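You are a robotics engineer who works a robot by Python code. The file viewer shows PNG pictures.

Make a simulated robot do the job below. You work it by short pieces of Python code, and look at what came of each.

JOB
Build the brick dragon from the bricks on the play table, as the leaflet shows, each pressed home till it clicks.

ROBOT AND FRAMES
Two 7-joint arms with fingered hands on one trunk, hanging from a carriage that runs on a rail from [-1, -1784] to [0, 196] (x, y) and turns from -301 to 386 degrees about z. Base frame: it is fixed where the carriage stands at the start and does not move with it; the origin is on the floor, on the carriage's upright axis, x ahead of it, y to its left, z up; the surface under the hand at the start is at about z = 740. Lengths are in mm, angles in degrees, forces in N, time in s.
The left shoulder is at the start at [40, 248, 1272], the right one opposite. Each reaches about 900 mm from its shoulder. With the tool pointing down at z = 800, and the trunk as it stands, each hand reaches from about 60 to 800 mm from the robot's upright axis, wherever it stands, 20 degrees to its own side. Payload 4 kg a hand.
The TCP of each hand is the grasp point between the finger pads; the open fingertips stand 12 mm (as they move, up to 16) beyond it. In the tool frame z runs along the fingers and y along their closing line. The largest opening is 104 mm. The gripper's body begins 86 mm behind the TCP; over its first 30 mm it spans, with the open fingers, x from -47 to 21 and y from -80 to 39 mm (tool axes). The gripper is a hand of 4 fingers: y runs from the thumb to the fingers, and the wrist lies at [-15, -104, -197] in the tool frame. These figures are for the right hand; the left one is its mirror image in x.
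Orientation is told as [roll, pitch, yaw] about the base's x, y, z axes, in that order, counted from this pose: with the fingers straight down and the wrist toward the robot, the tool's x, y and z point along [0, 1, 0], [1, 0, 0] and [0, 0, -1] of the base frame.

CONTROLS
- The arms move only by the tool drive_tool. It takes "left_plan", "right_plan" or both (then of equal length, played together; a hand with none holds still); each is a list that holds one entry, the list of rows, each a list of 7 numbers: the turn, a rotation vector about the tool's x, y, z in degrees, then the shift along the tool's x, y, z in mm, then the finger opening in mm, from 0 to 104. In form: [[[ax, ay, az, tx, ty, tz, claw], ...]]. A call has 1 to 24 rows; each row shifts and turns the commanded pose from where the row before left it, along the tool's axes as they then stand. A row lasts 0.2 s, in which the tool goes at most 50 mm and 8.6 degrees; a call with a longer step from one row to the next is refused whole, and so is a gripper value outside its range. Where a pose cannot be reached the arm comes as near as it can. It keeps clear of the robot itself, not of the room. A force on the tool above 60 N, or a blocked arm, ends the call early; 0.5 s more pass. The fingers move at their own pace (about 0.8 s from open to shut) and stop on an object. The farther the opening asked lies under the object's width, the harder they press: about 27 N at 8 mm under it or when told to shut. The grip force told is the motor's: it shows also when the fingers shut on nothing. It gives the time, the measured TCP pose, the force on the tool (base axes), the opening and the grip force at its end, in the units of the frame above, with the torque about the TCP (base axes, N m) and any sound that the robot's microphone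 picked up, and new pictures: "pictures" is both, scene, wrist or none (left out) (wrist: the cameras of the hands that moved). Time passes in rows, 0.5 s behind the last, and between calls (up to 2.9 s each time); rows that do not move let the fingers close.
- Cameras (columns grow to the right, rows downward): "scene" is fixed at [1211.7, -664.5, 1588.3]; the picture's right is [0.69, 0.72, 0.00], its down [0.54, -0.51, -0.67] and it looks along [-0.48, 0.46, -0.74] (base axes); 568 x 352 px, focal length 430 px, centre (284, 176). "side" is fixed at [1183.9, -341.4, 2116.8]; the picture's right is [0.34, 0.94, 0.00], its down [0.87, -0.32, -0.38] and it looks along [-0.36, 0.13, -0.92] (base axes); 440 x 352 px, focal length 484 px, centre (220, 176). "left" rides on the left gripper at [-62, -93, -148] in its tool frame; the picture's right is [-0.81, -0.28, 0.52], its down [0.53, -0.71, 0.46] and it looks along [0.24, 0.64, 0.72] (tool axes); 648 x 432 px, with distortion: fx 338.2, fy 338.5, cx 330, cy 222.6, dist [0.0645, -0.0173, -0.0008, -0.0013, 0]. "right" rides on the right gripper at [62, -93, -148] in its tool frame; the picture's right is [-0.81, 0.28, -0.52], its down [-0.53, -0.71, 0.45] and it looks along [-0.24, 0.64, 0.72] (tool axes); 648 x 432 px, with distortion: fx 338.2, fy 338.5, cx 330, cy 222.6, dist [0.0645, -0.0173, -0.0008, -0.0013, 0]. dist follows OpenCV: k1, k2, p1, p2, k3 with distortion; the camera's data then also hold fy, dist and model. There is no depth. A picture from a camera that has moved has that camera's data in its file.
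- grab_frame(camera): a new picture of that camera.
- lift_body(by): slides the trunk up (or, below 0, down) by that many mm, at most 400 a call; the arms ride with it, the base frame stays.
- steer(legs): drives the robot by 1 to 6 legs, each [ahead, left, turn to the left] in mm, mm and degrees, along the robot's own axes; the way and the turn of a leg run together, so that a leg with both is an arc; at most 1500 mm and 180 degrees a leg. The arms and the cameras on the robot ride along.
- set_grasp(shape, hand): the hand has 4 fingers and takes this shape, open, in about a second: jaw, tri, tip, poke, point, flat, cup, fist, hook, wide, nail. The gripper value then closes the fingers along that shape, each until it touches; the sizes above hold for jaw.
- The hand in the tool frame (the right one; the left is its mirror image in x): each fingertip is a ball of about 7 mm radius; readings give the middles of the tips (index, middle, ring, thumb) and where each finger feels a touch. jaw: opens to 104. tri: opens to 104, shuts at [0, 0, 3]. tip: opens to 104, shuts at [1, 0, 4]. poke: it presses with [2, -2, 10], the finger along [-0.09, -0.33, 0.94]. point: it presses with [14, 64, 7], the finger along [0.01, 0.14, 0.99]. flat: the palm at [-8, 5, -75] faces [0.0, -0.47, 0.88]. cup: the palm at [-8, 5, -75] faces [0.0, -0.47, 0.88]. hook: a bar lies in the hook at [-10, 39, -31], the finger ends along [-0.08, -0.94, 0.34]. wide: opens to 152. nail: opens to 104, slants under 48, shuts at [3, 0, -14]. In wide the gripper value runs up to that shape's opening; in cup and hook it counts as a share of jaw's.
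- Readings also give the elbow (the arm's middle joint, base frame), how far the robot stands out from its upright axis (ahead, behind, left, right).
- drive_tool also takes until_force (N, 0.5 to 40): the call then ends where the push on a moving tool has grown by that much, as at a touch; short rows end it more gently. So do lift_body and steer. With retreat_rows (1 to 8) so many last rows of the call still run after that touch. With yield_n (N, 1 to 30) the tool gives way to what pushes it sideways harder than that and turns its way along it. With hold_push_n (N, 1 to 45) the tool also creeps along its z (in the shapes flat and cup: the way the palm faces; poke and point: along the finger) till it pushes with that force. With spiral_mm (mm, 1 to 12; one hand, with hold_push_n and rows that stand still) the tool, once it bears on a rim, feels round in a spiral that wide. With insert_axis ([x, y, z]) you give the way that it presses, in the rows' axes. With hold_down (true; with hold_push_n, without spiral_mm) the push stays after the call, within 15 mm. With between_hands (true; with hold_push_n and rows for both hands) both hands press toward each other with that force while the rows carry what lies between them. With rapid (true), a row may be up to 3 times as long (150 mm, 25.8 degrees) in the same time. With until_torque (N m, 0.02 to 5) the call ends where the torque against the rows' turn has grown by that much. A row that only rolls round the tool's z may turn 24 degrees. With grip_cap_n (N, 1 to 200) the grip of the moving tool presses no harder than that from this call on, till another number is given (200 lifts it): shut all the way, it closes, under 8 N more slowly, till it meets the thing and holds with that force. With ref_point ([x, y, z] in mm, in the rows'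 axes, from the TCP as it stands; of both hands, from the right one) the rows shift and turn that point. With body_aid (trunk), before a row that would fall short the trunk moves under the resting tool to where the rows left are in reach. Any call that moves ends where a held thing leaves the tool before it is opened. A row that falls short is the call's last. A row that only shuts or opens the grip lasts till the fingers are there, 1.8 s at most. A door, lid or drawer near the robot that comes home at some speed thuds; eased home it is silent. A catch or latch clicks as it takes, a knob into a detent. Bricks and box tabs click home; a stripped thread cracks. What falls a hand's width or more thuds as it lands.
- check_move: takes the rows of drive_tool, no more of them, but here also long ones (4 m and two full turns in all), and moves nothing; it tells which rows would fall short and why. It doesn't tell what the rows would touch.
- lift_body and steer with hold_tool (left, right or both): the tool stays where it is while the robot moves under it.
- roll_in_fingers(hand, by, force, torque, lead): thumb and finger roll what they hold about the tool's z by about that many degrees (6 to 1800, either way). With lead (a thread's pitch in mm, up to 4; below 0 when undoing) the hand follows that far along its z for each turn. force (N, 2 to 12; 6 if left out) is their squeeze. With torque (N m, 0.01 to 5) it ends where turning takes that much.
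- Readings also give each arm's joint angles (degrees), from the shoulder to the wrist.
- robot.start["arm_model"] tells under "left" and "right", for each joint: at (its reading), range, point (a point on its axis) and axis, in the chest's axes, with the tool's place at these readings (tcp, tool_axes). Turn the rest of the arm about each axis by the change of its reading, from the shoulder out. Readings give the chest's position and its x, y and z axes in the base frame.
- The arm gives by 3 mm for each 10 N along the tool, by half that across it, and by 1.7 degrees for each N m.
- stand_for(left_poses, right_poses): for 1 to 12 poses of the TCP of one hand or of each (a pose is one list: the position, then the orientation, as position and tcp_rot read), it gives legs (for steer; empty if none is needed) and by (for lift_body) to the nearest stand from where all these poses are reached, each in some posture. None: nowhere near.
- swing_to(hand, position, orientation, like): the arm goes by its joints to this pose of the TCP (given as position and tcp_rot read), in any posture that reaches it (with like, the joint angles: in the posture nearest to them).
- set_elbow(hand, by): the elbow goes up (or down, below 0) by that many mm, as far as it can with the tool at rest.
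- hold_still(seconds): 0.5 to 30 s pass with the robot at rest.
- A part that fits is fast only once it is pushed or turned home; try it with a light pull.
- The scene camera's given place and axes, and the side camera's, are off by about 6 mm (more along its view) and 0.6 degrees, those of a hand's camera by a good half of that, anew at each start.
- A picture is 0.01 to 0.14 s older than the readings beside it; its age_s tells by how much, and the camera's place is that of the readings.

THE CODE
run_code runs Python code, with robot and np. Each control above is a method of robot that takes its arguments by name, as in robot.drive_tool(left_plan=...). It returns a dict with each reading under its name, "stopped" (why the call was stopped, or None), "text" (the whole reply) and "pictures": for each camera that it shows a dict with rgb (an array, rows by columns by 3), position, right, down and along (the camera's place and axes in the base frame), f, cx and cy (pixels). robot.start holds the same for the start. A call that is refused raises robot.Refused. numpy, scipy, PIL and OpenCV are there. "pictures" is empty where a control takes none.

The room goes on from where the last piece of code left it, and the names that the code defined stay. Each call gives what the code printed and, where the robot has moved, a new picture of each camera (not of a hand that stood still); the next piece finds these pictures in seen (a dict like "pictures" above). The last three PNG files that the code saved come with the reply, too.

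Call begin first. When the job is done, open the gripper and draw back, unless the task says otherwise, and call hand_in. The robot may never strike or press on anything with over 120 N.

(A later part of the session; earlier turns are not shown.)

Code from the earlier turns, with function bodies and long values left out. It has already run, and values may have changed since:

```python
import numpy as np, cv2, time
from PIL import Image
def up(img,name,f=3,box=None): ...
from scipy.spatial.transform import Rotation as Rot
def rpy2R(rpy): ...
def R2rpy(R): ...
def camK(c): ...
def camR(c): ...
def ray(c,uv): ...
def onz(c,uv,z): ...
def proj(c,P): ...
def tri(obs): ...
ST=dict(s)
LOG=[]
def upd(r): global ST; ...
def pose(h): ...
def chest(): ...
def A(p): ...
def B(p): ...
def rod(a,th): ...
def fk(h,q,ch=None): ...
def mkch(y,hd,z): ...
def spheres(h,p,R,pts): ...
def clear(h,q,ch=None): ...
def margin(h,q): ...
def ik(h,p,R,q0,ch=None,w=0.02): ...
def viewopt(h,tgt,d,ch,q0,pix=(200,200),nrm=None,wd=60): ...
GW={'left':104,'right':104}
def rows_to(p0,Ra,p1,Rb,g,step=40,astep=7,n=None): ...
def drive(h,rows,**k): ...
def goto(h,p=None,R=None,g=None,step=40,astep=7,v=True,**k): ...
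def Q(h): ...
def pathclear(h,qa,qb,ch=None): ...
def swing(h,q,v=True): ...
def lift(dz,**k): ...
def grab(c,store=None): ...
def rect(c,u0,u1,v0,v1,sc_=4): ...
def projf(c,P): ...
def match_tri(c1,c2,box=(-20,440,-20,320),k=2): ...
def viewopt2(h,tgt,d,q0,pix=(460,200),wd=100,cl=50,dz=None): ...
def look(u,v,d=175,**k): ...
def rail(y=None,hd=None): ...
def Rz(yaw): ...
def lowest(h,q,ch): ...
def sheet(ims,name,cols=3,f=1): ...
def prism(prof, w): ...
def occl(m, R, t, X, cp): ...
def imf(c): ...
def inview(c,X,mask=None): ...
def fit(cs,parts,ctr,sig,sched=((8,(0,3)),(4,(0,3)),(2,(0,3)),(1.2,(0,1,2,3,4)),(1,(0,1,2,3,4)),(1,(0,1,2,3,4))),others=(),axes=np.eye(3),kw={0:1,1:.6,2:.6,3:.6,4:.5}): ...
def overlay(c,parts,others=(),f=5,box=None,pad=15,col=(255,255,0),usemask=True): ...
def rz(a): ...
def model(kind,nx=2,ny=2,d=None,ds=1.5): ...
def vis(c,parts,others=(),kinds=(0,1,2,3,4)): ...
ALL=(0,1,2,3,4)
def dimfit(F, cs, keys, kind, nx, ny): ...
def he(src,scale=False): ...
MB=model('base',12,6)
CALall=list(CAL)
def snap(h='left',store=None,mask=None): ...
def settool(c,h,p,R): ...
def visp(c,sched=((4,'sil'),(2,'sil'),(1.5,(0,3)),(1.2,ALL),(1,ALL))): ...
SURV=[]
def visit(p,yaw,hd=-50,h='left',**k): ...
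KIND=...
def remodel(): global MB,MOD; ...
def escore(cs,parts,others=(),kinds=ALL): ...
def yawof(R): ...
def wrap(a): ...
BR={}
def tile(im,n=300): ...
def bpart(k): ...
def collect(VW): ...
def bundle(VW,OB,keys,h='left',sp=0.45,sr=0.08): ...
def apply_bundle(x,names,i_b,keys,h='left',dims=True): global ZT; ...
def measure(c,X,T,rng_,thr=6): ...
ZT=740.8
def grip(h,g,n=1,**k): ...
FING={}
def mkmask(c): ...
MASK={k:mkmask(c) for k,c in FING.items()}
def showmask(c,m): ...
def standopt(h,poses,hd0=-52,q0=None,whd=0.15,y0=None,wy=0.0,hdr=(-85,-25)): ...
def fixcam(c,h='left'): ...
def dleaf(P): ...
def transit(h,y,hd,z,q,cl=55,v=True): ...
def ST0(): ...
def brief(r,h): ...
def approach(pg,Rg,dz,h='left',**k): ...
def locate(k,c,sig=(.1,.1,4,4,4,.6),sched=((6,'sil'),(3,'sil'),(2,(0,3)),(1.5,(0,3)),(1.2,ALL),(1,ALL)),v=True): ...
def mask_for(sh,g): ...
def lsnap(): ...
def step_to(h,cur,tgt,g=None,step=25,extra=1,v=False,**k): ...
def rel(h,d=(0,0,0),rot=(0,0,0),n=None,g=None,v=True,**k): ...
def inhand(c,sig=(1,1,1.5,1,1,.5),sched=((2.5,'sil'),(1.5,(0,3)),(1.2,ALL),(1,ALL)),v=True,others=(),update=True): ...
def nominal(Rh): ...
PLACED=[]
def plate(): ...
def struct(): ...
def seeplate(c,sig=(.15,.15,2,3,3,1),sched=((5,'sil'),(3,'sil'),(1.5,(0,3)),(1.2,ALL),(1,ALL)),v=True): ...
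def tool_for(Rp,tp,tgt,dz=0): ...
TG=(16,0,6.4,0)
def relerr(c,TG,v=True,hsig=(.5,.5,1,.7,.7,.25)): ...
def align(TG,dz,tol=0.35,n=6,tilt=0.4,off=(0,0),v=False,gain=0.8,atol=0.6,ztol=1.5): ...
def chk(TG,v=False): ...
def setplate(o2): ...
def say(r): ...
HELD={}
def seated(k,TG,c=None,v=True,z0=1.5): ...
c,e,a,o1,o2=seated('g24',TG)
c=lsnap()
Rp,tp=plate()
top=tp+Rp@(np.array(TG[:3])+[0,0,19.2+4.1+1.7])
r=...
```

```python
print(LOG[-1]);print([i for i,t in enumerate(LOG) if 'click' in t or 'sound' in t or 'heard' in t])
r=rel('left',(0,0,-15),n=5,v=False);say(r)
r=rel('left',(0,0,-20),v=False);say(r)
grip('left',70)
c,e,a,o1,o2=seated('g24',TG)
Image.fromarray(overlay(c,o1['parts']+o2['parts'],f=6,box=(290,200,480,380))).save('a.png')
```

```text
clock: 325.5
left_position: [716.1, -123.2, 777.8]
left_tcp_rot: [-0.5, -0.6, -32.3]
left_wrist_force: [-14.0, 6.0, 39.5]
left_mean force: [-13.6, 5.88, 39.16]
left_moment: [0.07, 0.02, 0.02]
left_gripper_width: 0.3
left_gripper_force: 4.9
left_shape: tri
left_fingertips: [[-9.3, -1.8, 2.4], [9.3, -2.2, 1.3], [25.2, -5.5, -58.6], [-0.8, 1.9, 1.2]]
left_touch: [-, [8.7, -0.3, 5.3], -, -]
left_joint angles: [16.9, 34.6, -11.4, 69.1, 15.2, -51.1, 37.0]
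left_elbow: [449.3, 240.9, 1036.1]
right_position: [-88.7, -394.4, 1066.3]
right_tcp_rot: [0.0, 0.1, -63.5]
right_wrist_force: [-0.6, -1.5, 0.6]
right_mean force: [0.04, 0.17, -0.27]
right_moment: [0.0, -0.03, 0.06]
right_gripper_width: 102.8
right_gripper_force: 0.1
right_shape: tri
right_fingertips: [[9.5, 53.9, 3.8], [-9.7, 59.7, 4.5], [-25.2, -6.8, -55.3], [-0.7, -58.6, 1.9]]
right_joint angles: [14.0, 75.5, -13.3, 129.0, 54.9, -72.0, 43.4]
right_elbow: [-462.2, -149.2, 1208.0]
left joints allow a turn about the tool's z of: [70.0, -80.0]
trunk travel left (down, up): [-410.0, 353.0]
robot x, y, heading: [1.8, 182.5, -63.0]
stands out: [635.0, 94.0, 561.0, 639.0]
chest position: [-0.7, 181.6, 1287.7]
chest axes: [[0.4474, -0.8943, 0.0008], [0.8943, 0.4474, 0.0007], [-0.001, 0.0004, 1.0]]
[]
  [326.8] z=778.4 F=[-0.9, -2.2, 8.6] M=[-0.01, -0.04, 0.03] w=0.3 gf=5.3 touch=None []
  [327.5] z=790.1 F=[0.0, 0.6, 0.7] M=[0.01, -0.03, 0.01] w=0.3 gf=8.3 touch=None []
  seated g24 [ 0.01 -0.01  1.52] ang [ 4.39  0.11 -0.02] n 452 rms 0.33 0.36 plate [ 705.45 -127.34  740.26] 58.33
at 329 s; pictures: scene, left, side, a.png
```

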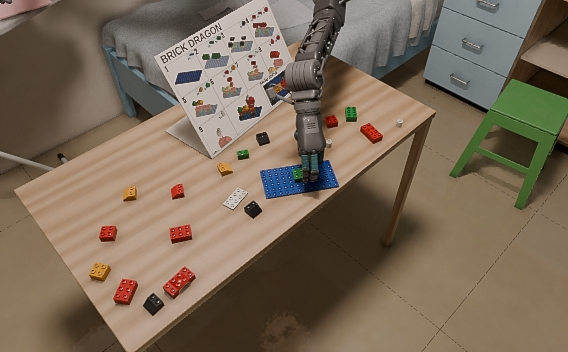

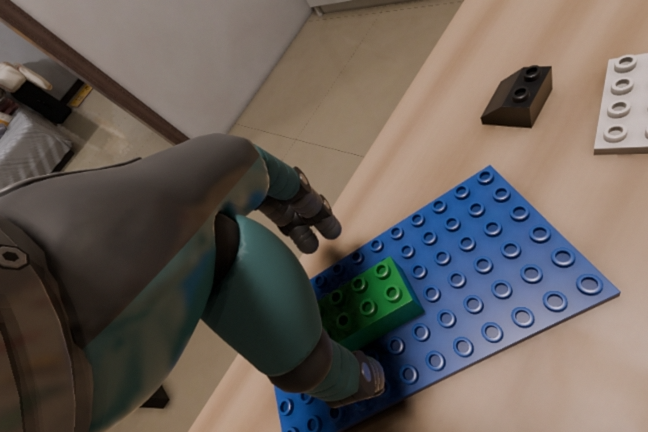

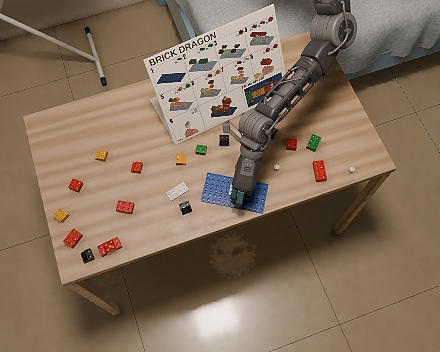

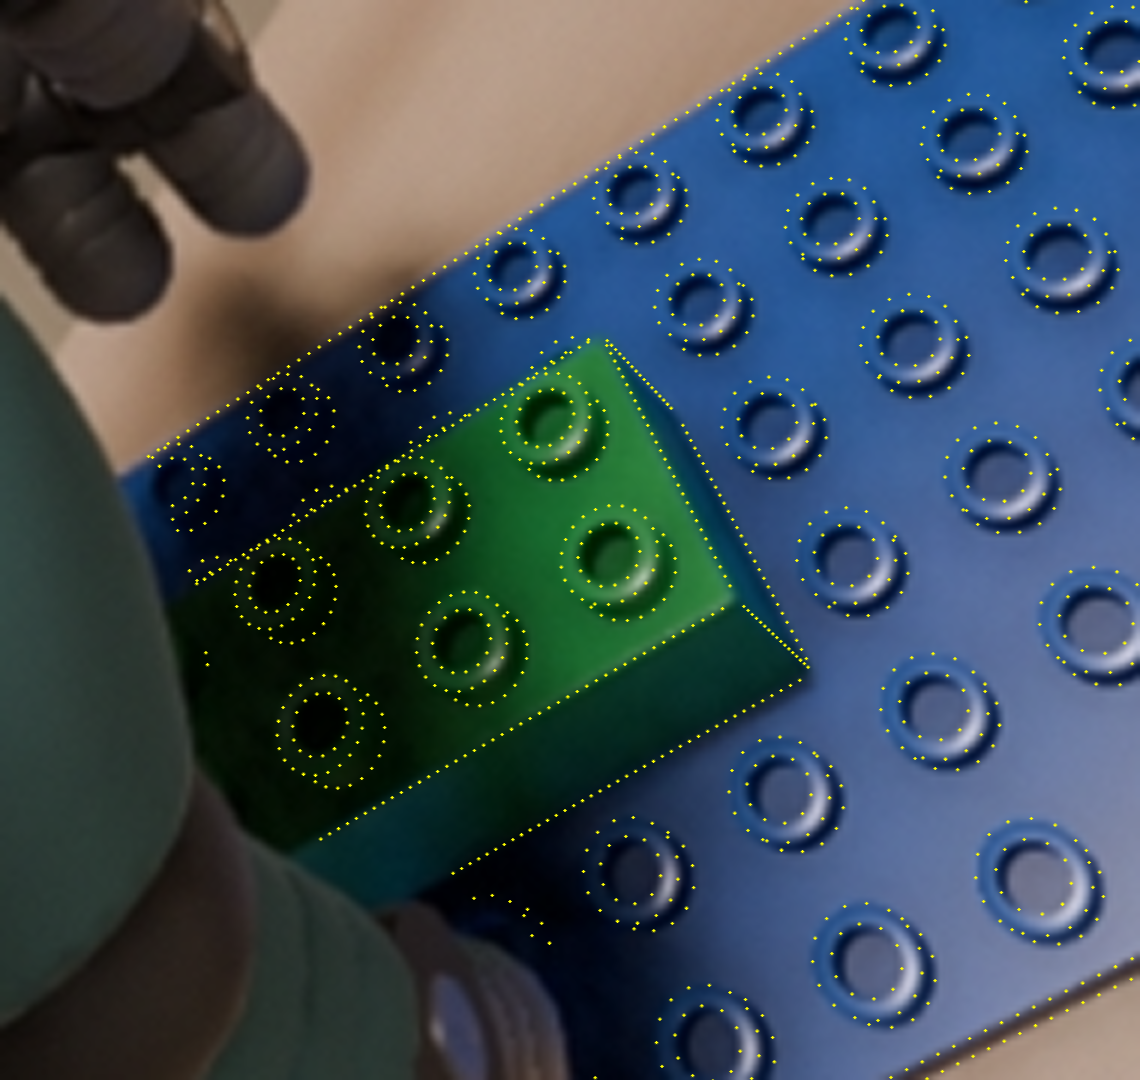

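```python
rel('left',(0,0,-15),v=False)
r=upd(robot.set_grasp(shape='poke',hand='left'));print(r['left_fingertips'],r['left_gripper_width'])
r=drive('left',[[0,0,0,0,0,0,0.]]*3);print(r['left_fingertips'],r['left_gripper_width'],r['left_mean force'])
c=snap('left');FING['poke',0]=c;up(c['rgb'],'a.png',2)
```

```text
[[-2.7, 4.3, 3.7], [9.9, -3.3, -42.8], [25.3, -7.3, -49.8], [-11.6, 1.3, -36.5]] 0.0
[[-1.8, 0.7, 2.6], [8.7, -3.7, -47.5], [24.9, -6.7, -55.6], [-6.2, -2.8, -41.2]] 0.0 [0.1, 0.01, 0.18]
at 332 s; pictures: scene, left, side, a.png
```

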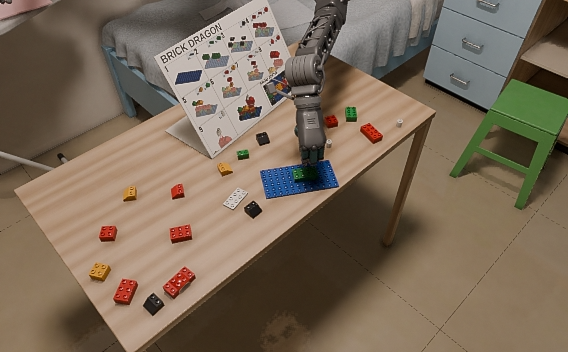

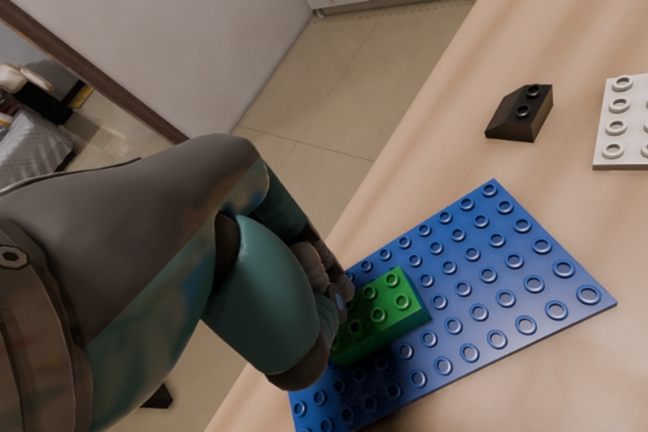

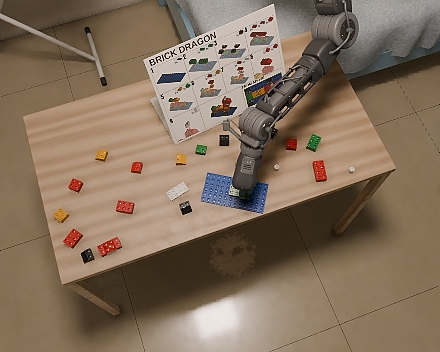

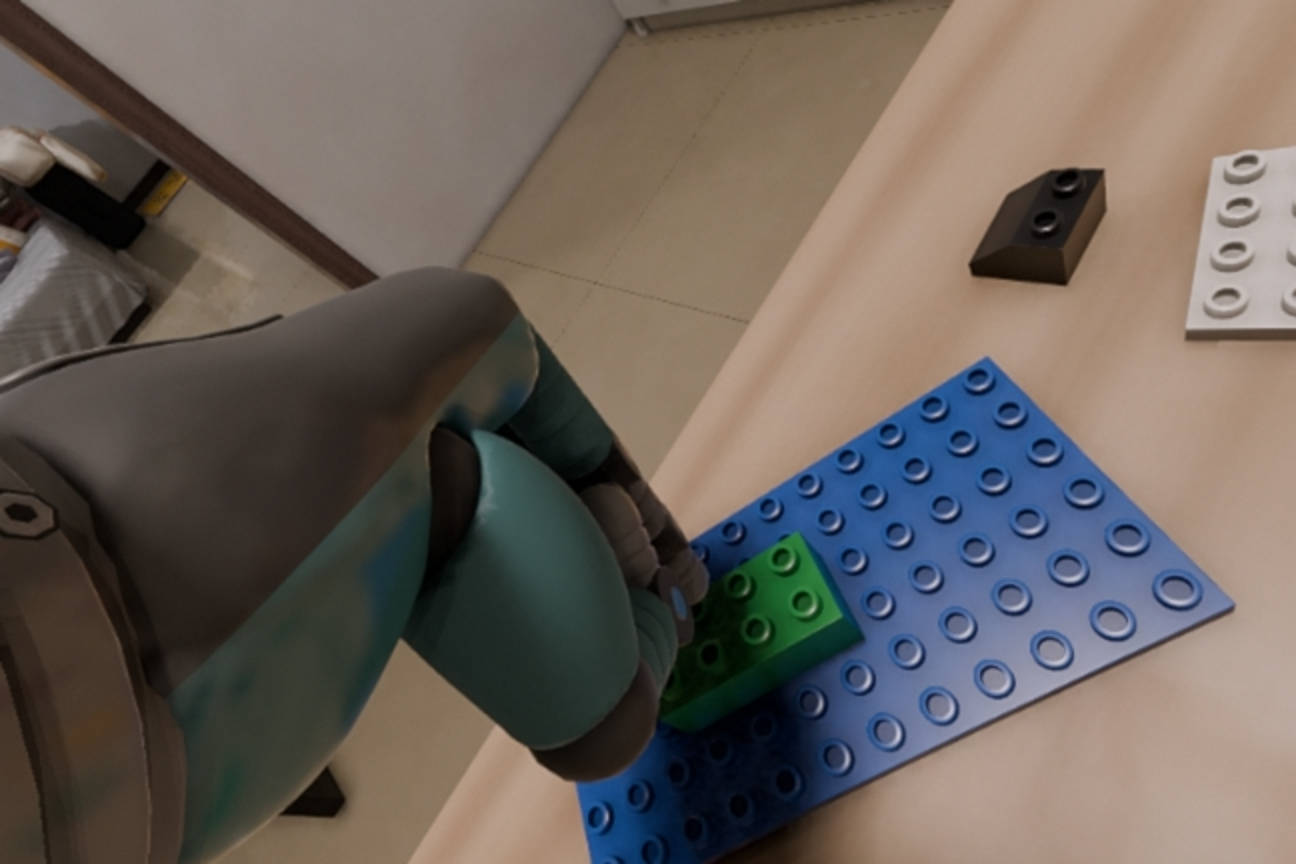

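```python
mp=np.zeros((432,648),np.uint8);cv2.fillPoly(mp,[np.array([(0,185),(140,152),(215,127),(255,135),(275,168),(315,220),(360,285),(352,322),(335,350),(325,385),(295,398),(262,383),(205,330),(130,432),(0,432)])],1)
for g in(104,70,50,40,32,16,0):MASK['poke',g]=mp>0
def sounds(r): return [l for l in r['text'].split('\n') if any(w in l.lower() for w in('click','sound','heard','thud','crack','microph'))]
def meanF(r,h='left'): return np.array(r.get(h+'_mean force',r[h+'_wrist_force']),float)
def wstep(d,n=1,still=2,h='left',**k):
    R=pose(h)[1];t=R.T@np.array(d,float)/n;g=float(GW[h])
    return drive(h,[[0,0,0,*map(float,t),g]]*n+[[0,0,0,0,0,0,g]]*still,**k)
def aheaddir(h='left'):
    p,R,pts,_=fk(h,Q(h));v=p-pts[1];dz=-v[2];v[2]=0;L=np.linalg.norm(v);return v/L,dz/L
def push(Fmax,dF=6,cz=0.42,cc=0.16,cl=0.22,v=True,more=0,h='left'):
    u,_=aheaddir(h);r=wstep((0,0,0));F=meanF(r);tot=np.zeros(3);clicked=False;p0=pose(h)[0];top=0
    for i in range(22):
        dFz=min(dF,Fmax-F[2]);d=np.array([0,0,-cz*dFz])-u*cc*dFz;d[:2]+=cl*F[:2]*(0.8 if F[2]>2 else 0)
        if F[2]<1.5:d[:2]=0;d[2]=-1.5
        r=wstep(d,n=1);tot+=d;F=meanF(r);sn=sounds(r)
        if v:print('   F',F,'moved',pose(h)[0]-p0,'cmd',tot,'tip',r[h+'_fingertips'][0],sn,r['stopped'] or '')
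        if any('click' in x for x in sn):
            clicked=True
            if more<=0:break
            more-=1
        if r['stopped'] or tot[2]<-34 or np.linalg.norm((pose(h)[0]-p0)[:2])>12:break
        if F[2]>Fmax-2:
            top+=1
            if top>=2:break
    if not v:print('   F',F,'moved',pose(h)[0]-p0,'cmd',tot,sn,r['stopped'] or '')
    r=wstep(-tot,n=4,still=1);sn=sounds(r)
    if sn:print('   on release',sn)
    return clicked
def ball(): return np.array(ST['left_fingertips'][0])
def over(P,gap=5,yawoff=-90,n=2):
    """put the pressing ball gap mm above plate point P"""
    for i in range(n):
        c=lsnap();o2=seeplate(c,v=False);_,Rp,tp=o2['parts'][0]
        if o2['rms']>0.45:Rp,tp=plate();print('  plate fit poor',o2['rms'])
        Rt=Rz(yawof(Rp)+yawoff);pt=tp+Rp@np.array(P,float)+[0,0,7+gap+(4 if i<n-1 else 0)]-Rt@BALL
        r=step_to('left',(c['tp'],c['tR']),(pt,Rt),until_force=4,step=12)
        if r['stopped']:break
    c=lsnap();o2=seeplate(c,v=False);_,Rp,tp=o2['parts'][0];e=Rp.T@(c['tp']+c['tR']@ball()-tp)-P;print('  ball',e,'rms',round(o2['rms'],2));return e
BALL=np.array([-1.8,0.5,3.0])
over(np.array([16,0,6.4+19.2+1.5]))
r=lift(-12,until_force=3);say(r)
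push(45)
```

```text
ball [-1.15 -0.   12.38] rms 0.38
LIFT STOP the force on the tool changed by as much as was asked; the commanded pose is now the measured one
  [334.7] z=778.7 F=[-0.3, 0.7, 0.6] M=[0.0, 0.01, 0.03] w=0.0 gf=0.0 touch=[[-5.8, -2.2, 7.6], None, None, None] ['stopped: the force on the tool changed by as much as was asked; the commanded pose is now the measured one']
   F [ 0.04 -0.49  3.  ] moved [-0.8  0.9 -1.7] cmd [-0.76  0.59 -2.52] tip [-1.9, -0.6, 2.9] [] 
   F [-0.84  0.59  7.52] moved [-0.4  0.6 -1.5] cmd [-1.51  1.09 -5.04] tip [-1.9, -0.6, 2.9] [] 
   F [-0.33  1.09 10.42] moved [-0.5  0.6 -1.4] cmd [-2.42  1.78 -7.56] tip [-1.9, -0.5, 2.9] [] 
   F [-0.6   0.12 14.56] moved [-0.3  0.  -0.6] cmd [ -3.23   2.56 -10.08] tip [-1.9, -0.5, 2.9] [] 
   F [-0.45  1.14 19.38] moved [-0.8  0.2 -0.6] cmd [ -4.1    3.17 -12.6 ] tip [-1.9, -0.5, 2.9] [] 
   F [-0.43  1.19 22.14] moved [ 0.7  0.7 -1.8] cmd [ -4.94   3.96 -15.12] tip [-2.1, -0.6, 3.1] [] 
   F [-1.39  1.45 26.28] moved [ 1.1  0.5 -1.4] cmd [ -5.77   4.76 -17.64] tip [-2.1, -0.6, 3.1] [] 
   F [-2.06  1.93 30.65] moved [ 1.1  0.5 -1.5] cmd [ -6.77   5.6  -20.16] tip [-2.1, -0.6, 3.1] [] 
   F [-2.95  2.91 35.63] moved [ 0.7  0.7 -1.7] cmd [ -7.89   6.53 -22.68] tip [-2.1, -0.6, 3.1] [] 
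   F [-3.5   3.46 38.69] moved [ 0.5  0.8 -1.7] cmd [ -9.17   7.63 -25.2 ] tip [-2.1, -0.6, 3.1] [] 
   F [-3.26  3.54 41.03] moved [-0.4  1.  -1.6] cmd [-10.55   8.83 -27.72] tip [-2.3, -0.2, 2.4] ['heard: click']
at 348 s; pictures: scene, right, left, side
```

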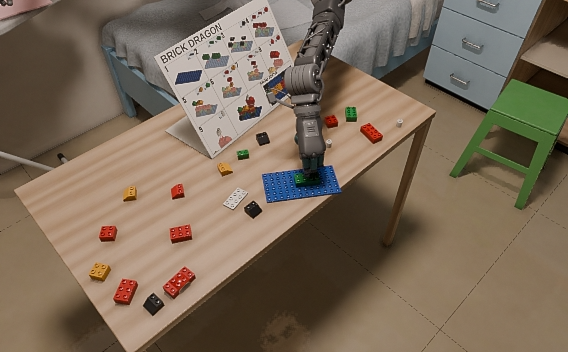

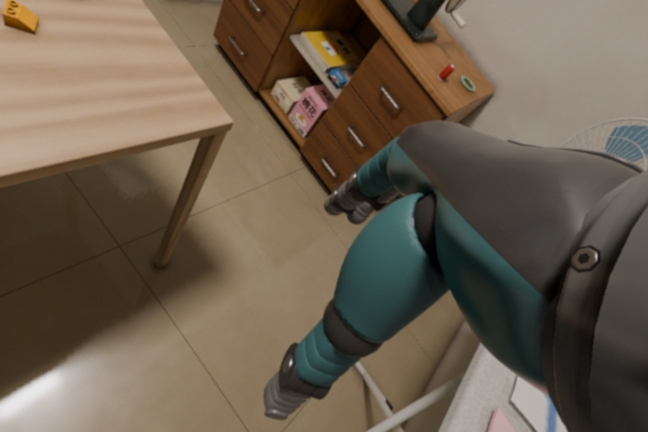

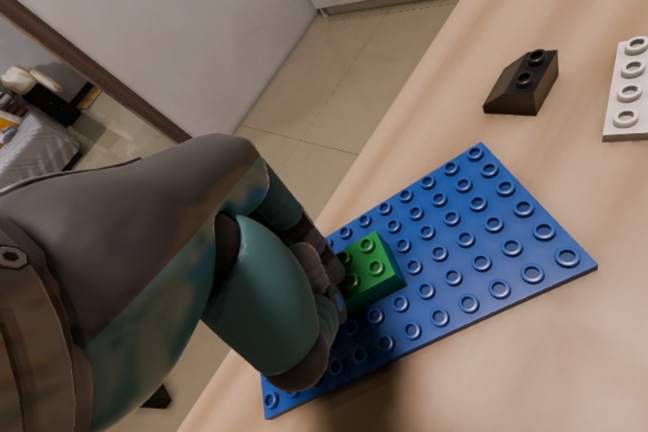

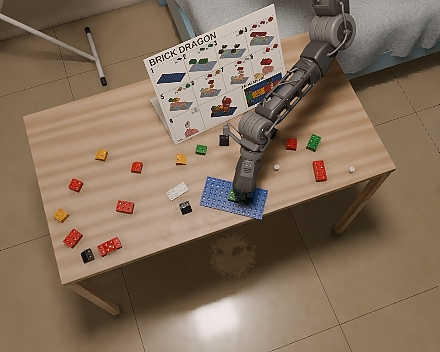

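```python
print(LOG[-1][:700])
r=rel('left',(0,0,-30),v=False);say(r)
PLACED.append(('g24',rz(0),np.array([16,0,6.4])))
def findplate(c,rng=20,ar=8,v=True):
    Rp,tp=plate();oth=[(MOD[HELD['k']],c['tR']@HELD['R'],c['tp']+c['tR']@HELD['t'])] if HELD else [];best=None
    for dx in np.arange(-rng,rng+1,10):
        for dy in np.arange(-rng,rng+1,10):
            t=tp+[dx,dy,0]
            o=fit([c],[(MB,Rp,t)],t,(.02,.02,ar,8,8,.2),sched=((12,'sil'),(8,'sil'),(4,'sil'),(2,'sil')),others=oth);e=escore([c],o['parts'],oth,kinds='sil')
            if best is None or e>best[0]:best=(e,o)
    setplate(best[1]);o=seeplate(c,v=v);setplate(o);return o
c=lsnap();o2=findplate(c)
c,e,a,o1,o2=seated('g24',TG,c)
Image.fromarray(overlay(c,o1['parts']+o2['parts'],f=4)).save('a.png')
Rp,tp=plate();print([(tp+Rp@[x,y,0]).round() for x in(-96,96) for y in(-48,48)])
print('edge',onz(SURV[1],(448-448+200+189,0),ZT),onz(SURV[3],(200+218,0),ZT),onz(CALall[0] ,(200+300,0),ZT))
```

```text
clock: 348.0
left_position: [715.7, -114.9, 778.7]
left_tcp_rot: [0.0, -0.5, -31.9]
left_wrist_force: [1.3, -0.9, 4.0]
left_moment: [-0.07, -0.04, -0.01]
left_gripper_width: 0.0
left_gripper_force: 0.2
left_shape: poke
left_fingertips: [[0.0, 15.0, 6.2], [8.7, -3.7, -47.5], [24.9, -6.7, -55.6], [-6.2, -2.8, -41.2]]
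left_touch: [[-3.0, 17.7, 14.4], -, -, -]
left_joint angles: [15.5, 35.5, -10.6, 71.7, 15.0, -52.9, 37.6]
left_elbow: [448.5, 248.9, 1032.2]
right_position: [-90.2, -394.1, 1061.0]
right_tcp_rot: [0.0, 0.1, -63.5]
right_wrist_force: [-0.1, -0.6, -0.5]
right_moment: [0.03, -0.02, 0.04]
right_gripper_width: 102.8
right_gripper_force: 0.1
right_shape: tri
right_fingertips: [[9.5, 53.
  [349.7] z=807.9 F=[-0.2, 0.5, 0.4] M=[0.05, 0.01, 0.02] w=0.0 gf=0.1 touch=None []
 plate [ 702.62 -128.1   741.33] 57.47 chg [ 0.02  0.08  0.01 -0.03  0.1   0.6 ] n 2161 rms 0.35
  seated g24 [ 0.01 -0.   -0.24] ang [ 0.17  0.29 -0.11] n 448 rms 0.29 0.35 plate [ 702.61 -128.11  741.36] 57.48
[array([ 691., -235.,  741.]), array([ 611., -183.,  741.]), array([795., -73., 741.]), array([714., -21., 741.])]
edge [ 801.24 -371.73  740.74] [ 746.16 -679.55  740.74] [ 790.16 -460.57  740.74]
at 350 s; pictures: scene, left, side, a.png
```

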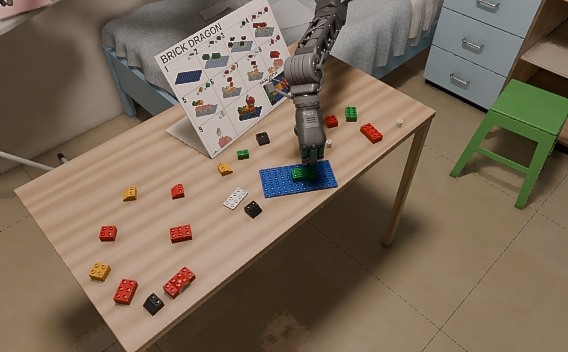

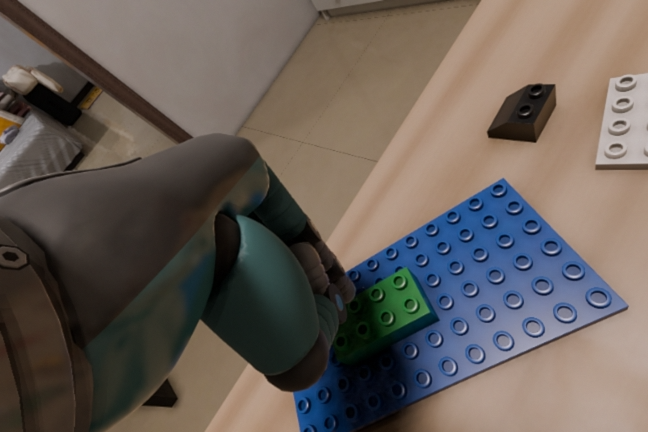

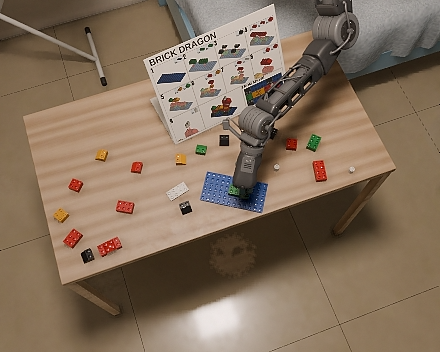

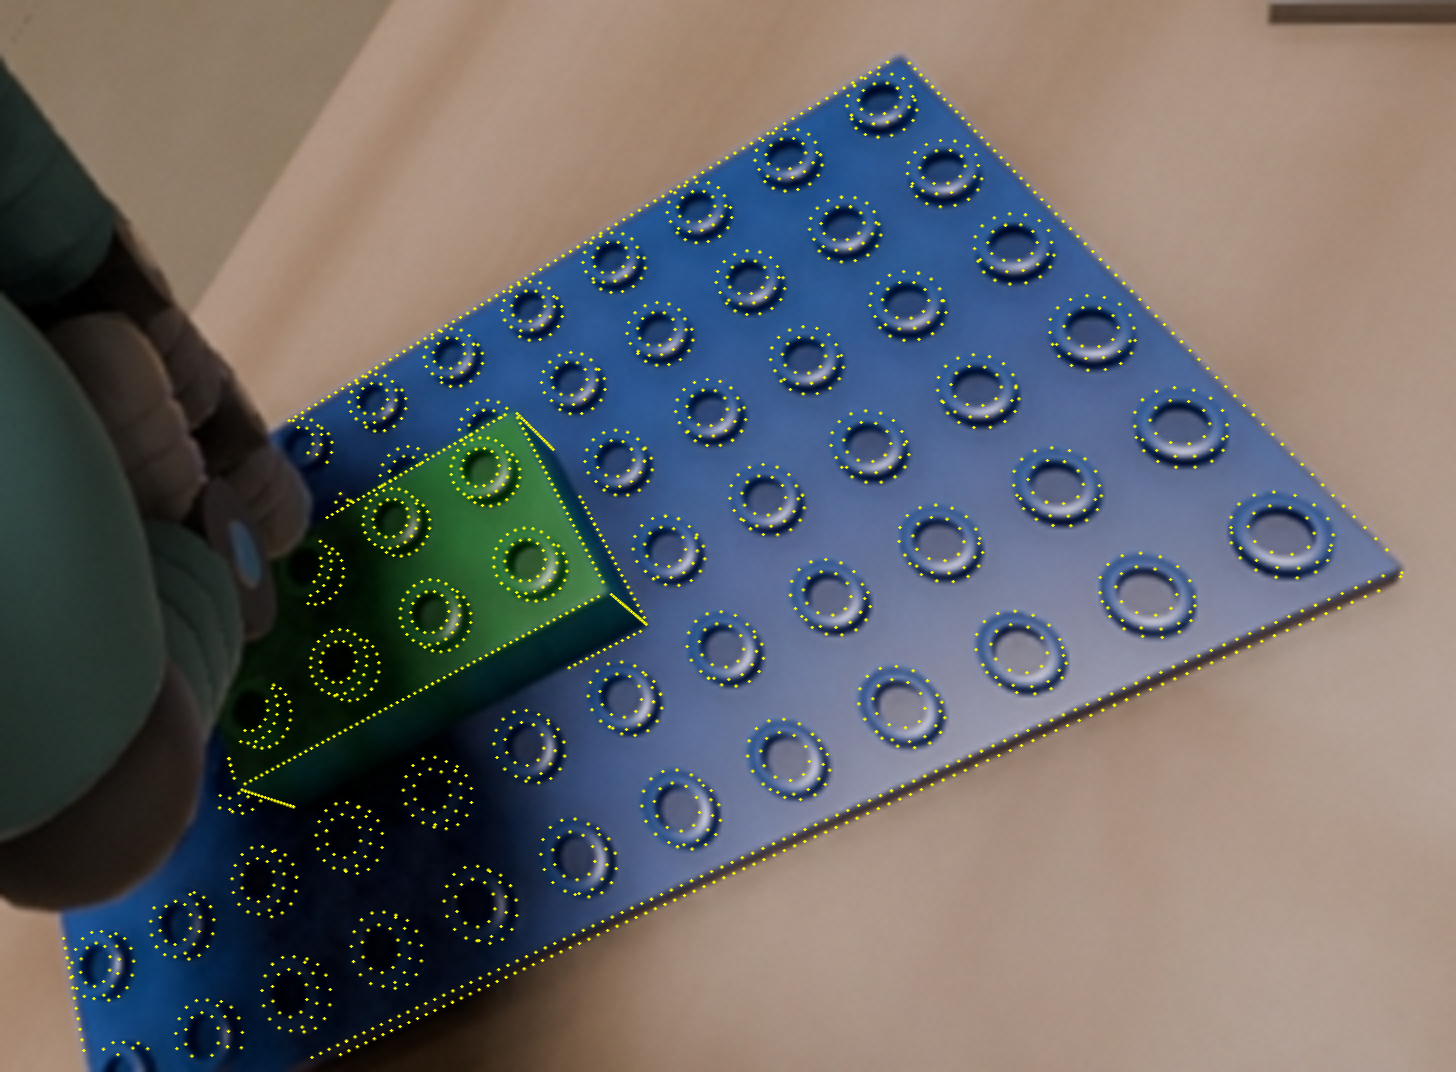

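```python
_seeplate=seeplate
def seeplate(c,sig=(.15,.15,2,3,3,1),sched=((5,'sil'),(3,'sil'),(1.5,(0,3)),(1.2,ALL),(1,ALL)),v=True):
    o=_seeplate(c,sig,sched,v=False)
    if o['rms']>0.42:
        t0,y0=BR['base']['t'].copy(),BR['base']['yaw']
        for d,sc_ in(((0,0),((2.5,'sil'),(1.5,(0,3)),(1.2,ALL),(1,ALL))),((2,0),sched),((-2,0),sched),((0,2),sched),((0,-2),sched),((0,0),((10,'sil'),(6,'sil'))+tuple(sched))):
            BR['base']['t']=t0+[*d,0];o2=_seeplate(c,sig,sc_,v=False)
            if o2['rms']<o['rms']:o=o2
            if o['rms']<0.42:break
        BR['base']['t']=t0
    _,R,t=o['parts'][0]
    if v:print(' plate',t,round(yawof(R),2),'n',o['n'],'rms',round(o['rms'],2))
    return o
def setshape(sh,g):
    if ST['left_shape']!=sh:upd(robot.set_grasp(shape=sh,hand='left'));GW['left']=104
    if sh=='poke':drive('left',[[0,0,0,0,0,0,0.]]*3)
    else:grip('left',g)
def options(k,yaws,zg=16.5,off=0):
    _,y0,h0=ST['robot x, y, heading']
    for dy in yaws:
        Rg=Rz(BR[k]['yaw']+dy);pg=BR[k]['t']+rz(BR[k]['yaw'])@[off,0,zg]
        y,hd,z,qs,c=standopt('left',[(pg,Rg),(pg+[0,0,45],Rg)],hd0=-52);print(k,dy,round(wrap(BR[k]['yaw']+dy)),'stand',round(y),round(hd),round(z),qs[0].round(),round(c,1),np.round(clear('left',qs[0],mkch(y,hd,z))))
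def approach(pg,Rg,dz,h='left',**k):
    y,hd,z,qs,c=standopt(h,[(pg,Rg),(pg+[0,0,dz],Rg)],hd0=-52,**k);assert c<200,(y,hd,z,qs,c)
    transit(h,y,hd,z,qs[1])
def pick(k,dy,shape='tri',zg=16.5,off=0.,gopen=50,gclose=16,go=True):
    global HELD
    HELD={}
    tg=lambda dz:(BR[k]['t']+rz(BR[k]['yaw'])@[off,0,zg+dz],Rz(BR[k]['yaw']+dy))
    rnd=KIND[k][0]=='round';sg=(.1,.1,.001 if rnd else 4,4,4,.6)
    if go:
        approach(*tg(0),45);setshape(shape,gopen)
    c=lsnap();o=locate(k,c,sig=sg);ims=[overlay(c,o['parts'],f=4,box=(280,220,440,380))];assert o['rms']<0.5
    r=step_to('left',(c['tp'],c['tR']),tg(8),until_force=4);assert not r['stopped']
    for i in range(3):
        c=lsnap();o=locate(k,c,sig=(.1,.1,.001 if rnd else 1,2,2,.6),sched=((3,'sil'),(1.5,(0,3)),(1.2,ALL),(1,ALL)),v=False);_,R,t=o['parts'][0]
        p=t+R@[off,0,zg];e=c['tR'].T@(p-c['tp']);print('   to go',e,'rms',round(o['rms'],2))
        if np.abs(e[:2]).max()<0.8 or i==2:break
        rel('left',(e[0]*.8,e[1]*.8,0),v=False)
    r=lift(-e[2],until_force=4)
    c=lsnap();o=locate(k,c,sig=(.1,.1,.001 if rnd else 1,2,2,.6),sched=((3,'sil'),(1.5,(0,3)),(1.2,ALL),(1,ALL)))
    HELD=dict(k=k,R=o['tool'][0],t=o['tool'][1],Rn=nominal(o['tool'][0]))
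    r=grip('left',gclose,2);say(r)
    c=lsnap();inhand(c,sig=(.5,.5,.001 if rnd else 3,1.5,1.5,.3),sched=((4,'sil'),(2.5,'sil'),(1.5,(0,3)),(1.2,ALL),(1,ALL)))
    r=lift(35);say(r);c=lsnap();o=inhand(c,sig=(1,1,.001 if rnd else 1.5,1,1,.3));ims.append(overlay(c,o['parts'],f=4,box=(260,200,420,360)))
    sheet(ims,'a.png',2)
options('g23',(-90,90))
```

```text
g23 -90 44 stand 76 -51 1449 [ -4.  34. -19.  65.  -2. -66. 116.] 2.5 [129.  32.]
g23 90 -136 stand 185 -50 1290 [  11.   41.   -3.   61.   78.  -87. -108.] 10.6 [147.  32.]
at 350 s; pictures: none, as the robot has not moved
```

```python
pick('g23',-90)
```

```text
rail [-1.2, 74.4, -51.2] None
[359.4] left p=[635.2, 166.5, 802.5] rot=[0.1, 0.1, 44.4] F=[0.7, 0.8, -0.1] M=[0.02, 0.0, 0.04] w=0.0 gf=0.0 stop=None
  q [-10.2  37.4 -12.7  77.2  -0.6 -72.5 113.3] want [-10.  39. -15.  77.   1. -72. 115.] chest [1.3, 74.1, 1449.8] -51.2 [147.  78.]
g23 [634.91 165.86 740.48] 134.51 x [ 0.01  0.    0.17 -0.5   0.53 -0.25] n 411 rms 0.28 in tool [-0.28 -1.29 62.02]
   to go [-1.06  0.83  8.34] rms 0.3
   to go [ 0.13 -0.96  8.29] rms 0.29
   to go [1.18 0.12 7.99] rms 0.28
g23 [635.4  166.1  740.43] 134.53 x [ 0.01  0.01 -0.02  0.12  0.56 -0.31] n 333 rms 0.3 in tool [ 0.95  0.07 16.8 ]
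  [367.5] z=757.7 F=[-0.3, 0.3, -0.2] M=[-0.02, 0.03, 0.05] w=23.2 gf=25.6 touch=[[-8.8, 16.1, 3.5], [7.7, 16.2, 4.1], None, [0.2, -16.0, 2.2]] []
 inhand [ 1.35  0.06 16.75] dev [0.38 0.16 1.24] chg [ 0.39 -0.17  1.46  0.44  0.05 -0.04] n 174 rms 0.27
  [368.6] z=792.7 F=[-0.1, -0.2, -0.5] M=[0.0, 0.0, 0.02] w=22.9 gf=22.9 touch=[[-8.2, 14.8, 4.3], [9.4, 15.2, 4.3], None, [-0.4, -16.6, 3.1]] []
 inhand [ 1.74 -0.24 16.73] dev [0.47 0.52 0.17] chg [ 0.08  0.37 -1.07  0.31 -0.26 -0.01] n 175 rms 0.25
at 369 s; pictures: scene, right, left, side, a.png
```

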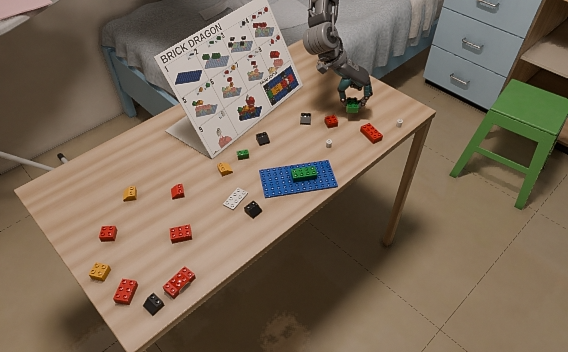

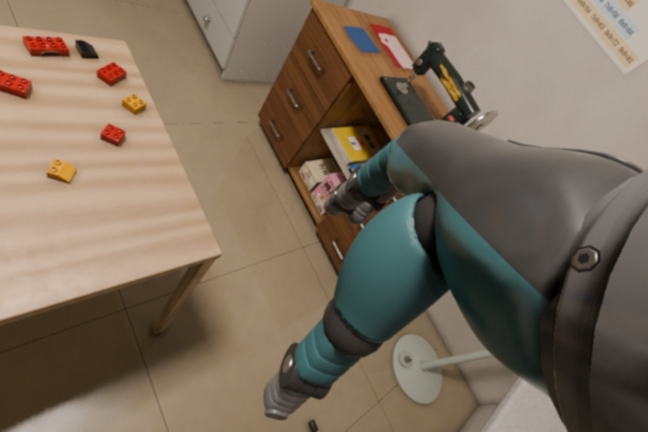

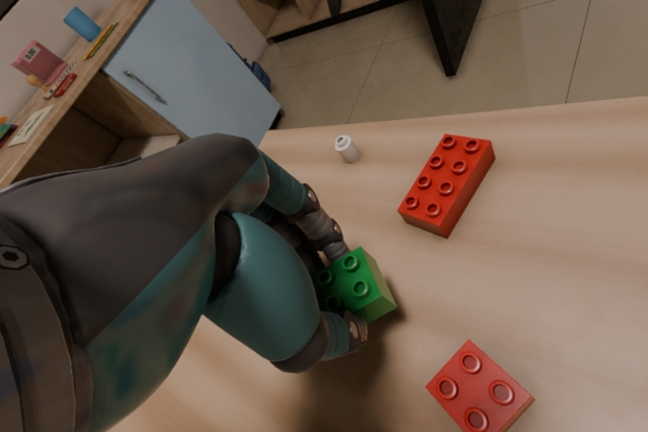

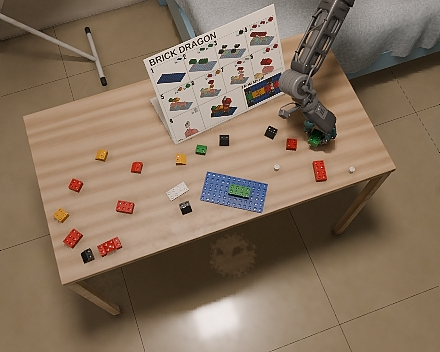

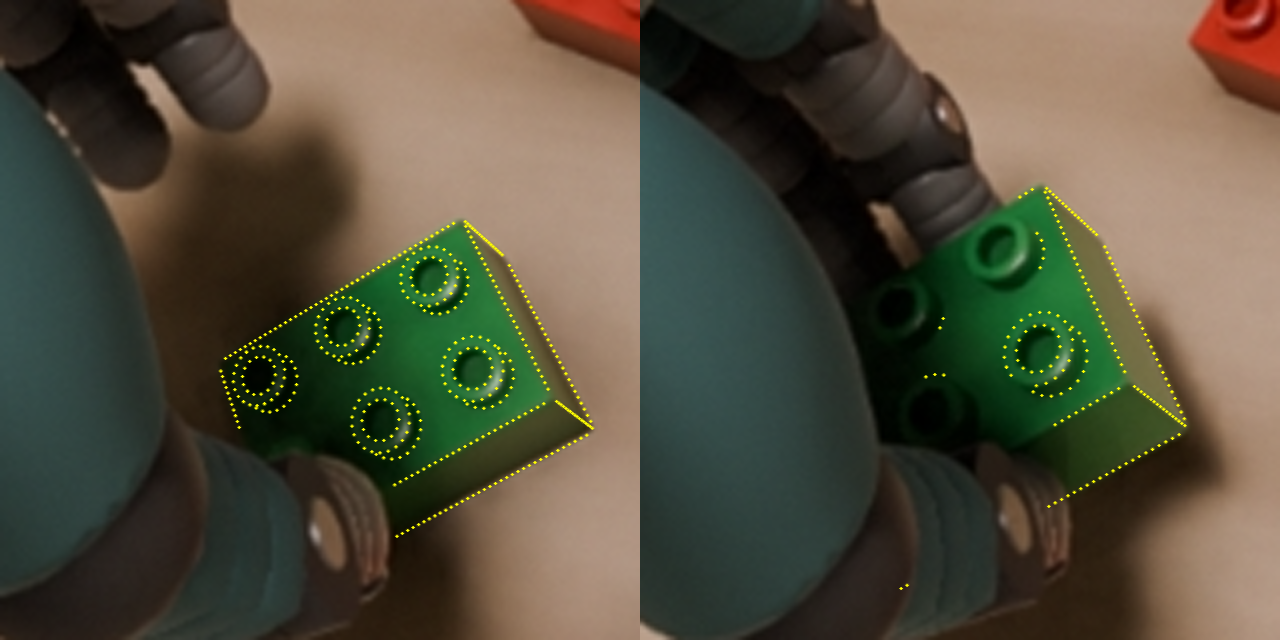

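```python
mh=np.zeros((432,648),np.uint8);cv2.fillPoly(mh,[np.array([(0,185),(140,152),(215,127),(258,137),(320,183),(347,222),(351,240),(330,250),(312,262),(319,287),(325,307),(347,306),(363,313),(372,329),(371,342),(363,354),(330,364),(300,378),(270,372),(205,330),(130,432),(0,432)])],1);MHOLD=mh>0
def lsnap():
    if HELD and ST['left_gripper_force']>5 and KIND[HELD['k']][0]!='round' and ST['left_shape']!='nail':return snap('left',mask=MHOLD)
    return snap('left',mask=mask_for(ST['left_shape'],ST['left_gripper_width']))
def carry(TG,dz=35):
    pt,Rt=tool_for(*plate(),TG);approach(pt,Rt,dz)
    c=lsnap();o1=inhand(c);o2=seeplate(c);setplate(o2);return c,o1,o2
def show(c,o1,o2,name='a.png',f=4,box=(250,130,560,420)): Image.fromarray(overlay(c,o1['parts']+o2['parts'],f=f,box=box)).save(name)
TG=(-72,0,6.4,0)
c,o1,o2=carry(TG)
c,e,a,o1,o2=align(TG,7.5,tol=0.45);show(c,o1,o2)
```

```text
rail [1.0, 106.1, -53.9] None
[378.1] left p=[664.6, -190.0, 800.0] rot=[-0.8, -0.4, -32.4] F=[-0.3, 0.6, 0.5] M=[0.0, 0.0, 0.0] w=23.2 gf=24.1 stop=None
  q [ 24.   30.5 -26.1  74.3  12.7 -56.5  43. ] want [ 24.  30. -26.  75.  12. -57.  43.] chest [-0.6, 109.5, 1291.2] -53.9 [82. 75.]
 inhand [ 1.45 -0.49 16.76] dev [0.33 0.69 0.6 ] chg [-0.14  0.17  0.43 -0.33 -0.29  0.03] n 270 rms 0.28
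 plate [ 703.29 -127.91  740.92] 57.46 n 1397 rms 0.32
  err [-0.6   0.28 35.63] ang [-0.21  0.06 -0.51] rms 0.29 0.32
  err [-0.43 -0.67  7.33] ang [-0.21 -0.19 -0.24] rms 0.27 0.32
  err [-0.38  0.48  7.54] ang [-0.28 -0.18 -0.27] rms 0.28 0.33
  err [0.79 0.02 8.74] ang [-0.28 -0.22 -0.24] rms 0.27 0.33
  err [-0.22  0.56  6.22] ang [-0.21 -0.21 -0.26] rms 0.28 0.32
  err [-0.2   0.28  7.57] ang [-0.3  -0.17 -0.27] rms 0.28 0.32
at 382 s; pictures: scene, right, left, side, a.png
```

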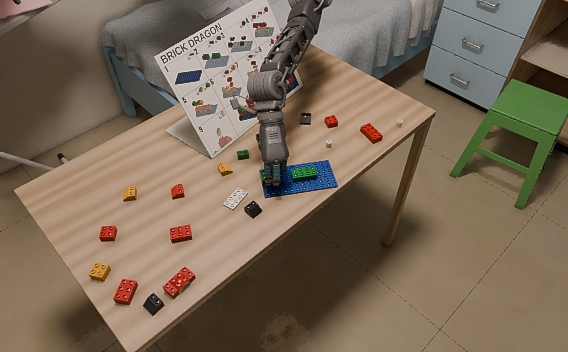

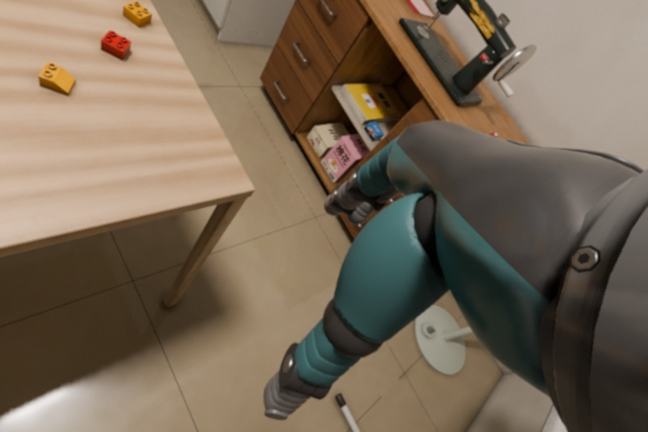

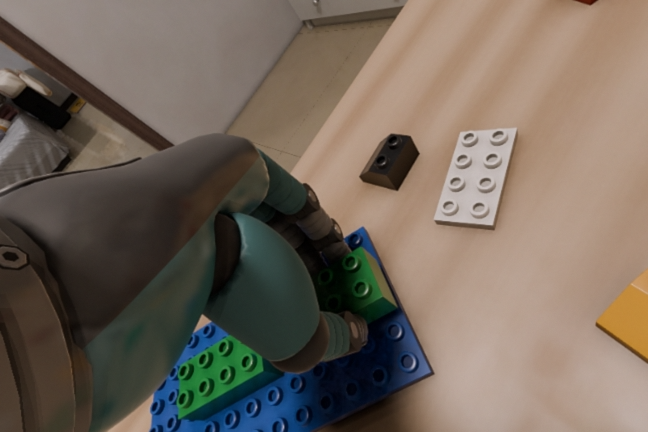

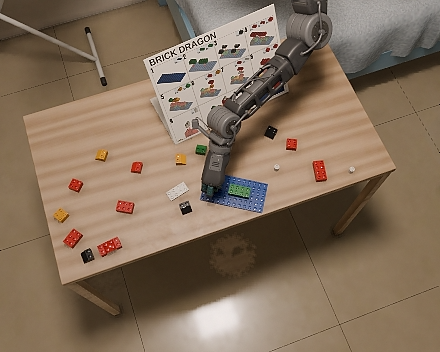

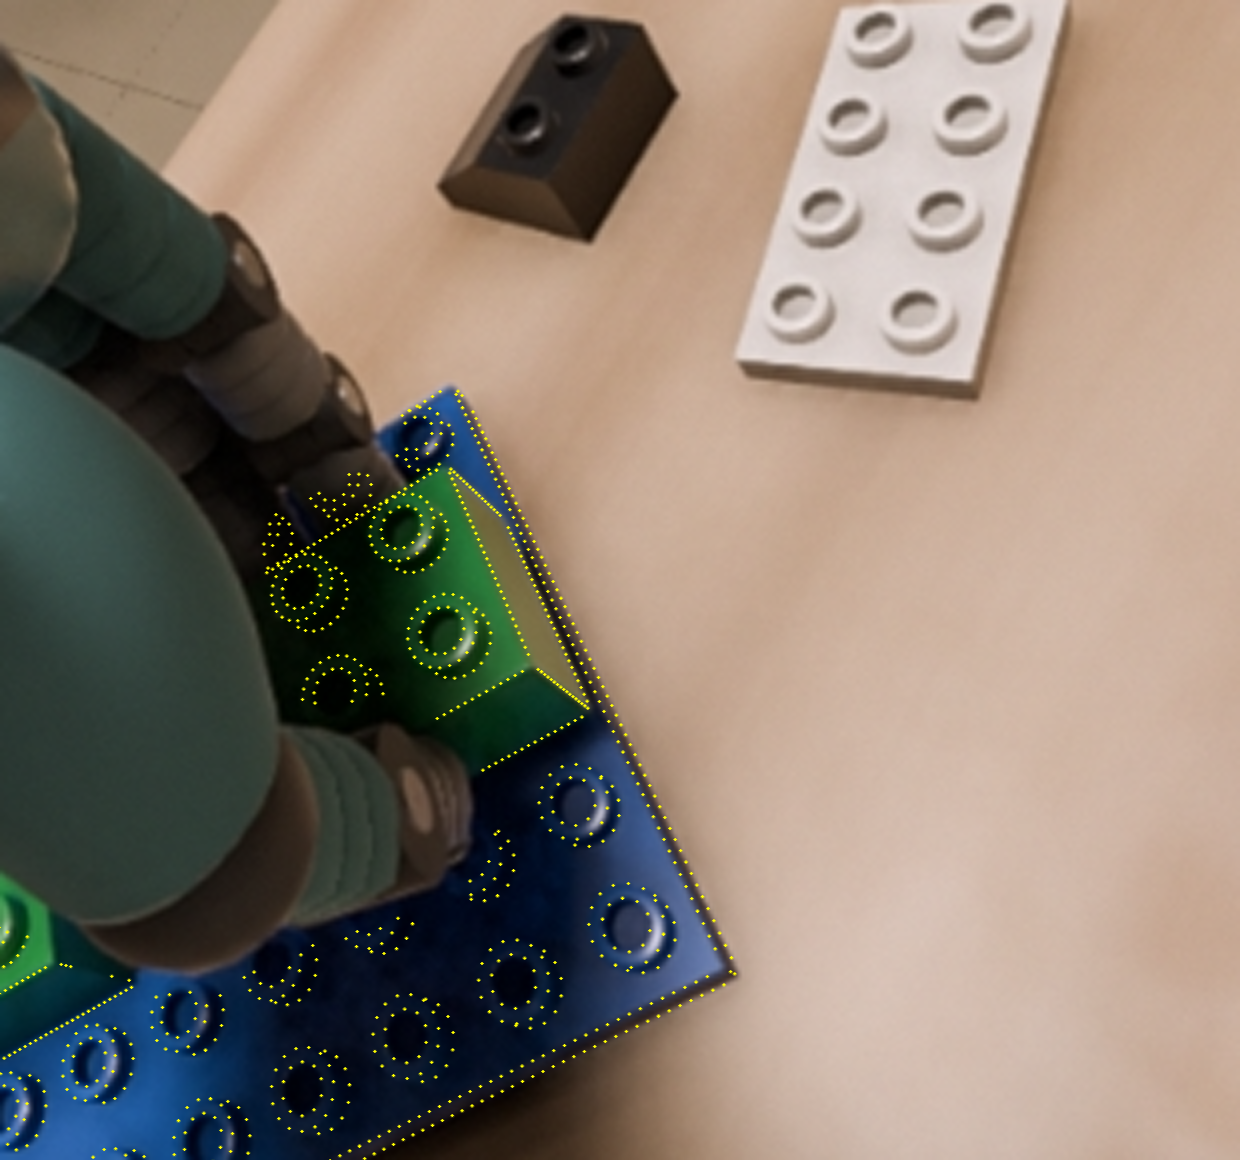

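```python
def push(Fmax,dF=6,cz=0.5,cc=0.25,cl=0.25,v=True,more=0,h='left',dU=7,sink=99):
    u,_=aheaddir(h);r=wstep((0,0,0));F=meanF(r);tot=np.zeros(3);clicked=False;p0=pose(h)[0];top=0;heard=[];Fp=F
    def one(dFz):
        d=np.array([0,0,-cz*dFz])-u*cc*dFz;d[:2]+=cl*F[:2]*(0.8 if F[2]>2 else 0)
        if F[2]<1.5 and dFz>0:d[:2]=0;d[2]=-1.5
        r=wstep(d,n=1);sn=sounds(r);heard.extend(sn)
        if v:print('   F',meanF(r),'moved',pose(h)[0]-p0,'tip',r[h+'_fingertips'][0],sn,r['stopped'] or '')
        return r,d,sn
    for i in range(22):
        r,d,sn=one(min(dF,Fmax-F[2]));tot+=d;F=meanF(r)
        if F[2]>Fp[2]:Fp=F
        if any('click' in x for x in sn):clicked=True
        if clicked:
            if more<=0:break
            more-=1
        mv=pose(h)[0]-p0
        if r['stopped'] or tot[2]<-40 or np.linalg.norm(mv[:2])>8 or -mv[2]>sink:break
        if F[2]>Fmax-2:
            top+=1
            if top>=2:break
    mv=pose(h)[0]-p0
    for i in range(14):
        if F[2]<1.5:break
        r,d,sn=one(-min(dU,F[2]+1));F=meanF(r)
    print('  push: peak',Fp,'moved',mv,'end',pose(h)[0]-p0,'heard',heard)
    return any('click' in x for x in heard)
def setdown(TG,F=10):
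    r=lift(-10,until_force=3);c,e,a,o1,o2=chk(TG);setplate(o2)
    if F:ck=push(F,dF=4,v=False,sink=5);c,e,a,o1,o2=chk(TG);setplate(o2)
    return e,a
def release(TG,g=46,up_=35):
    global HELD
    k=HELD['k'];r=grip('left',g);print('  open',r['left_gripper_width'],sounds(r));HELD={};r=lift(up_)
    c,e,a,o1,o2=seated(k,TG);return c,e,a,o1,o2
e,a=setdown(TG)
if e[2]<3.2 and np.abs(e[:2]).max()<1.3:
    c,e,a,o1,o2=release(TG);show(c,o1,o2)
```

```text
LIFT STOP the force on the tool changed by as much as was asked; the commanded pose is now the measured one
  now [ 0.15 -0.25  2.98] ang [-0.26 -0.72  0.14] inhand [ 1.91 -0.78 16.64] plate [ 702.93 -127.    740.61] 57.34 F [0.8, -0.2, -0.4] rms 0.28 0.32
  push: peak [-0.48  0.03  9.87] moved [-0.3  1.2 -1.5] end [ 0.2 -0.1 -0.7] heard []
  now [ 0.27 -0.31  2.66] ang [-0.32 -0.74  0.23] inhand [ 1.26 -0.7  16.62] plate [ 704.28 -128.8   741.3 ] 56.57 F [0.4, -0.5, 0.5] rms 0.28 0.33
  open 47.0 []
  seated g23 [0.02 0.01 3.13] ang [-0.3  -0.52  0.05] n 378 rms 0.33 0.32 plate [ 704.11 -128.03  740.33] 56.48
at 392 s; pictures: scene, right, left, side, a.png
```

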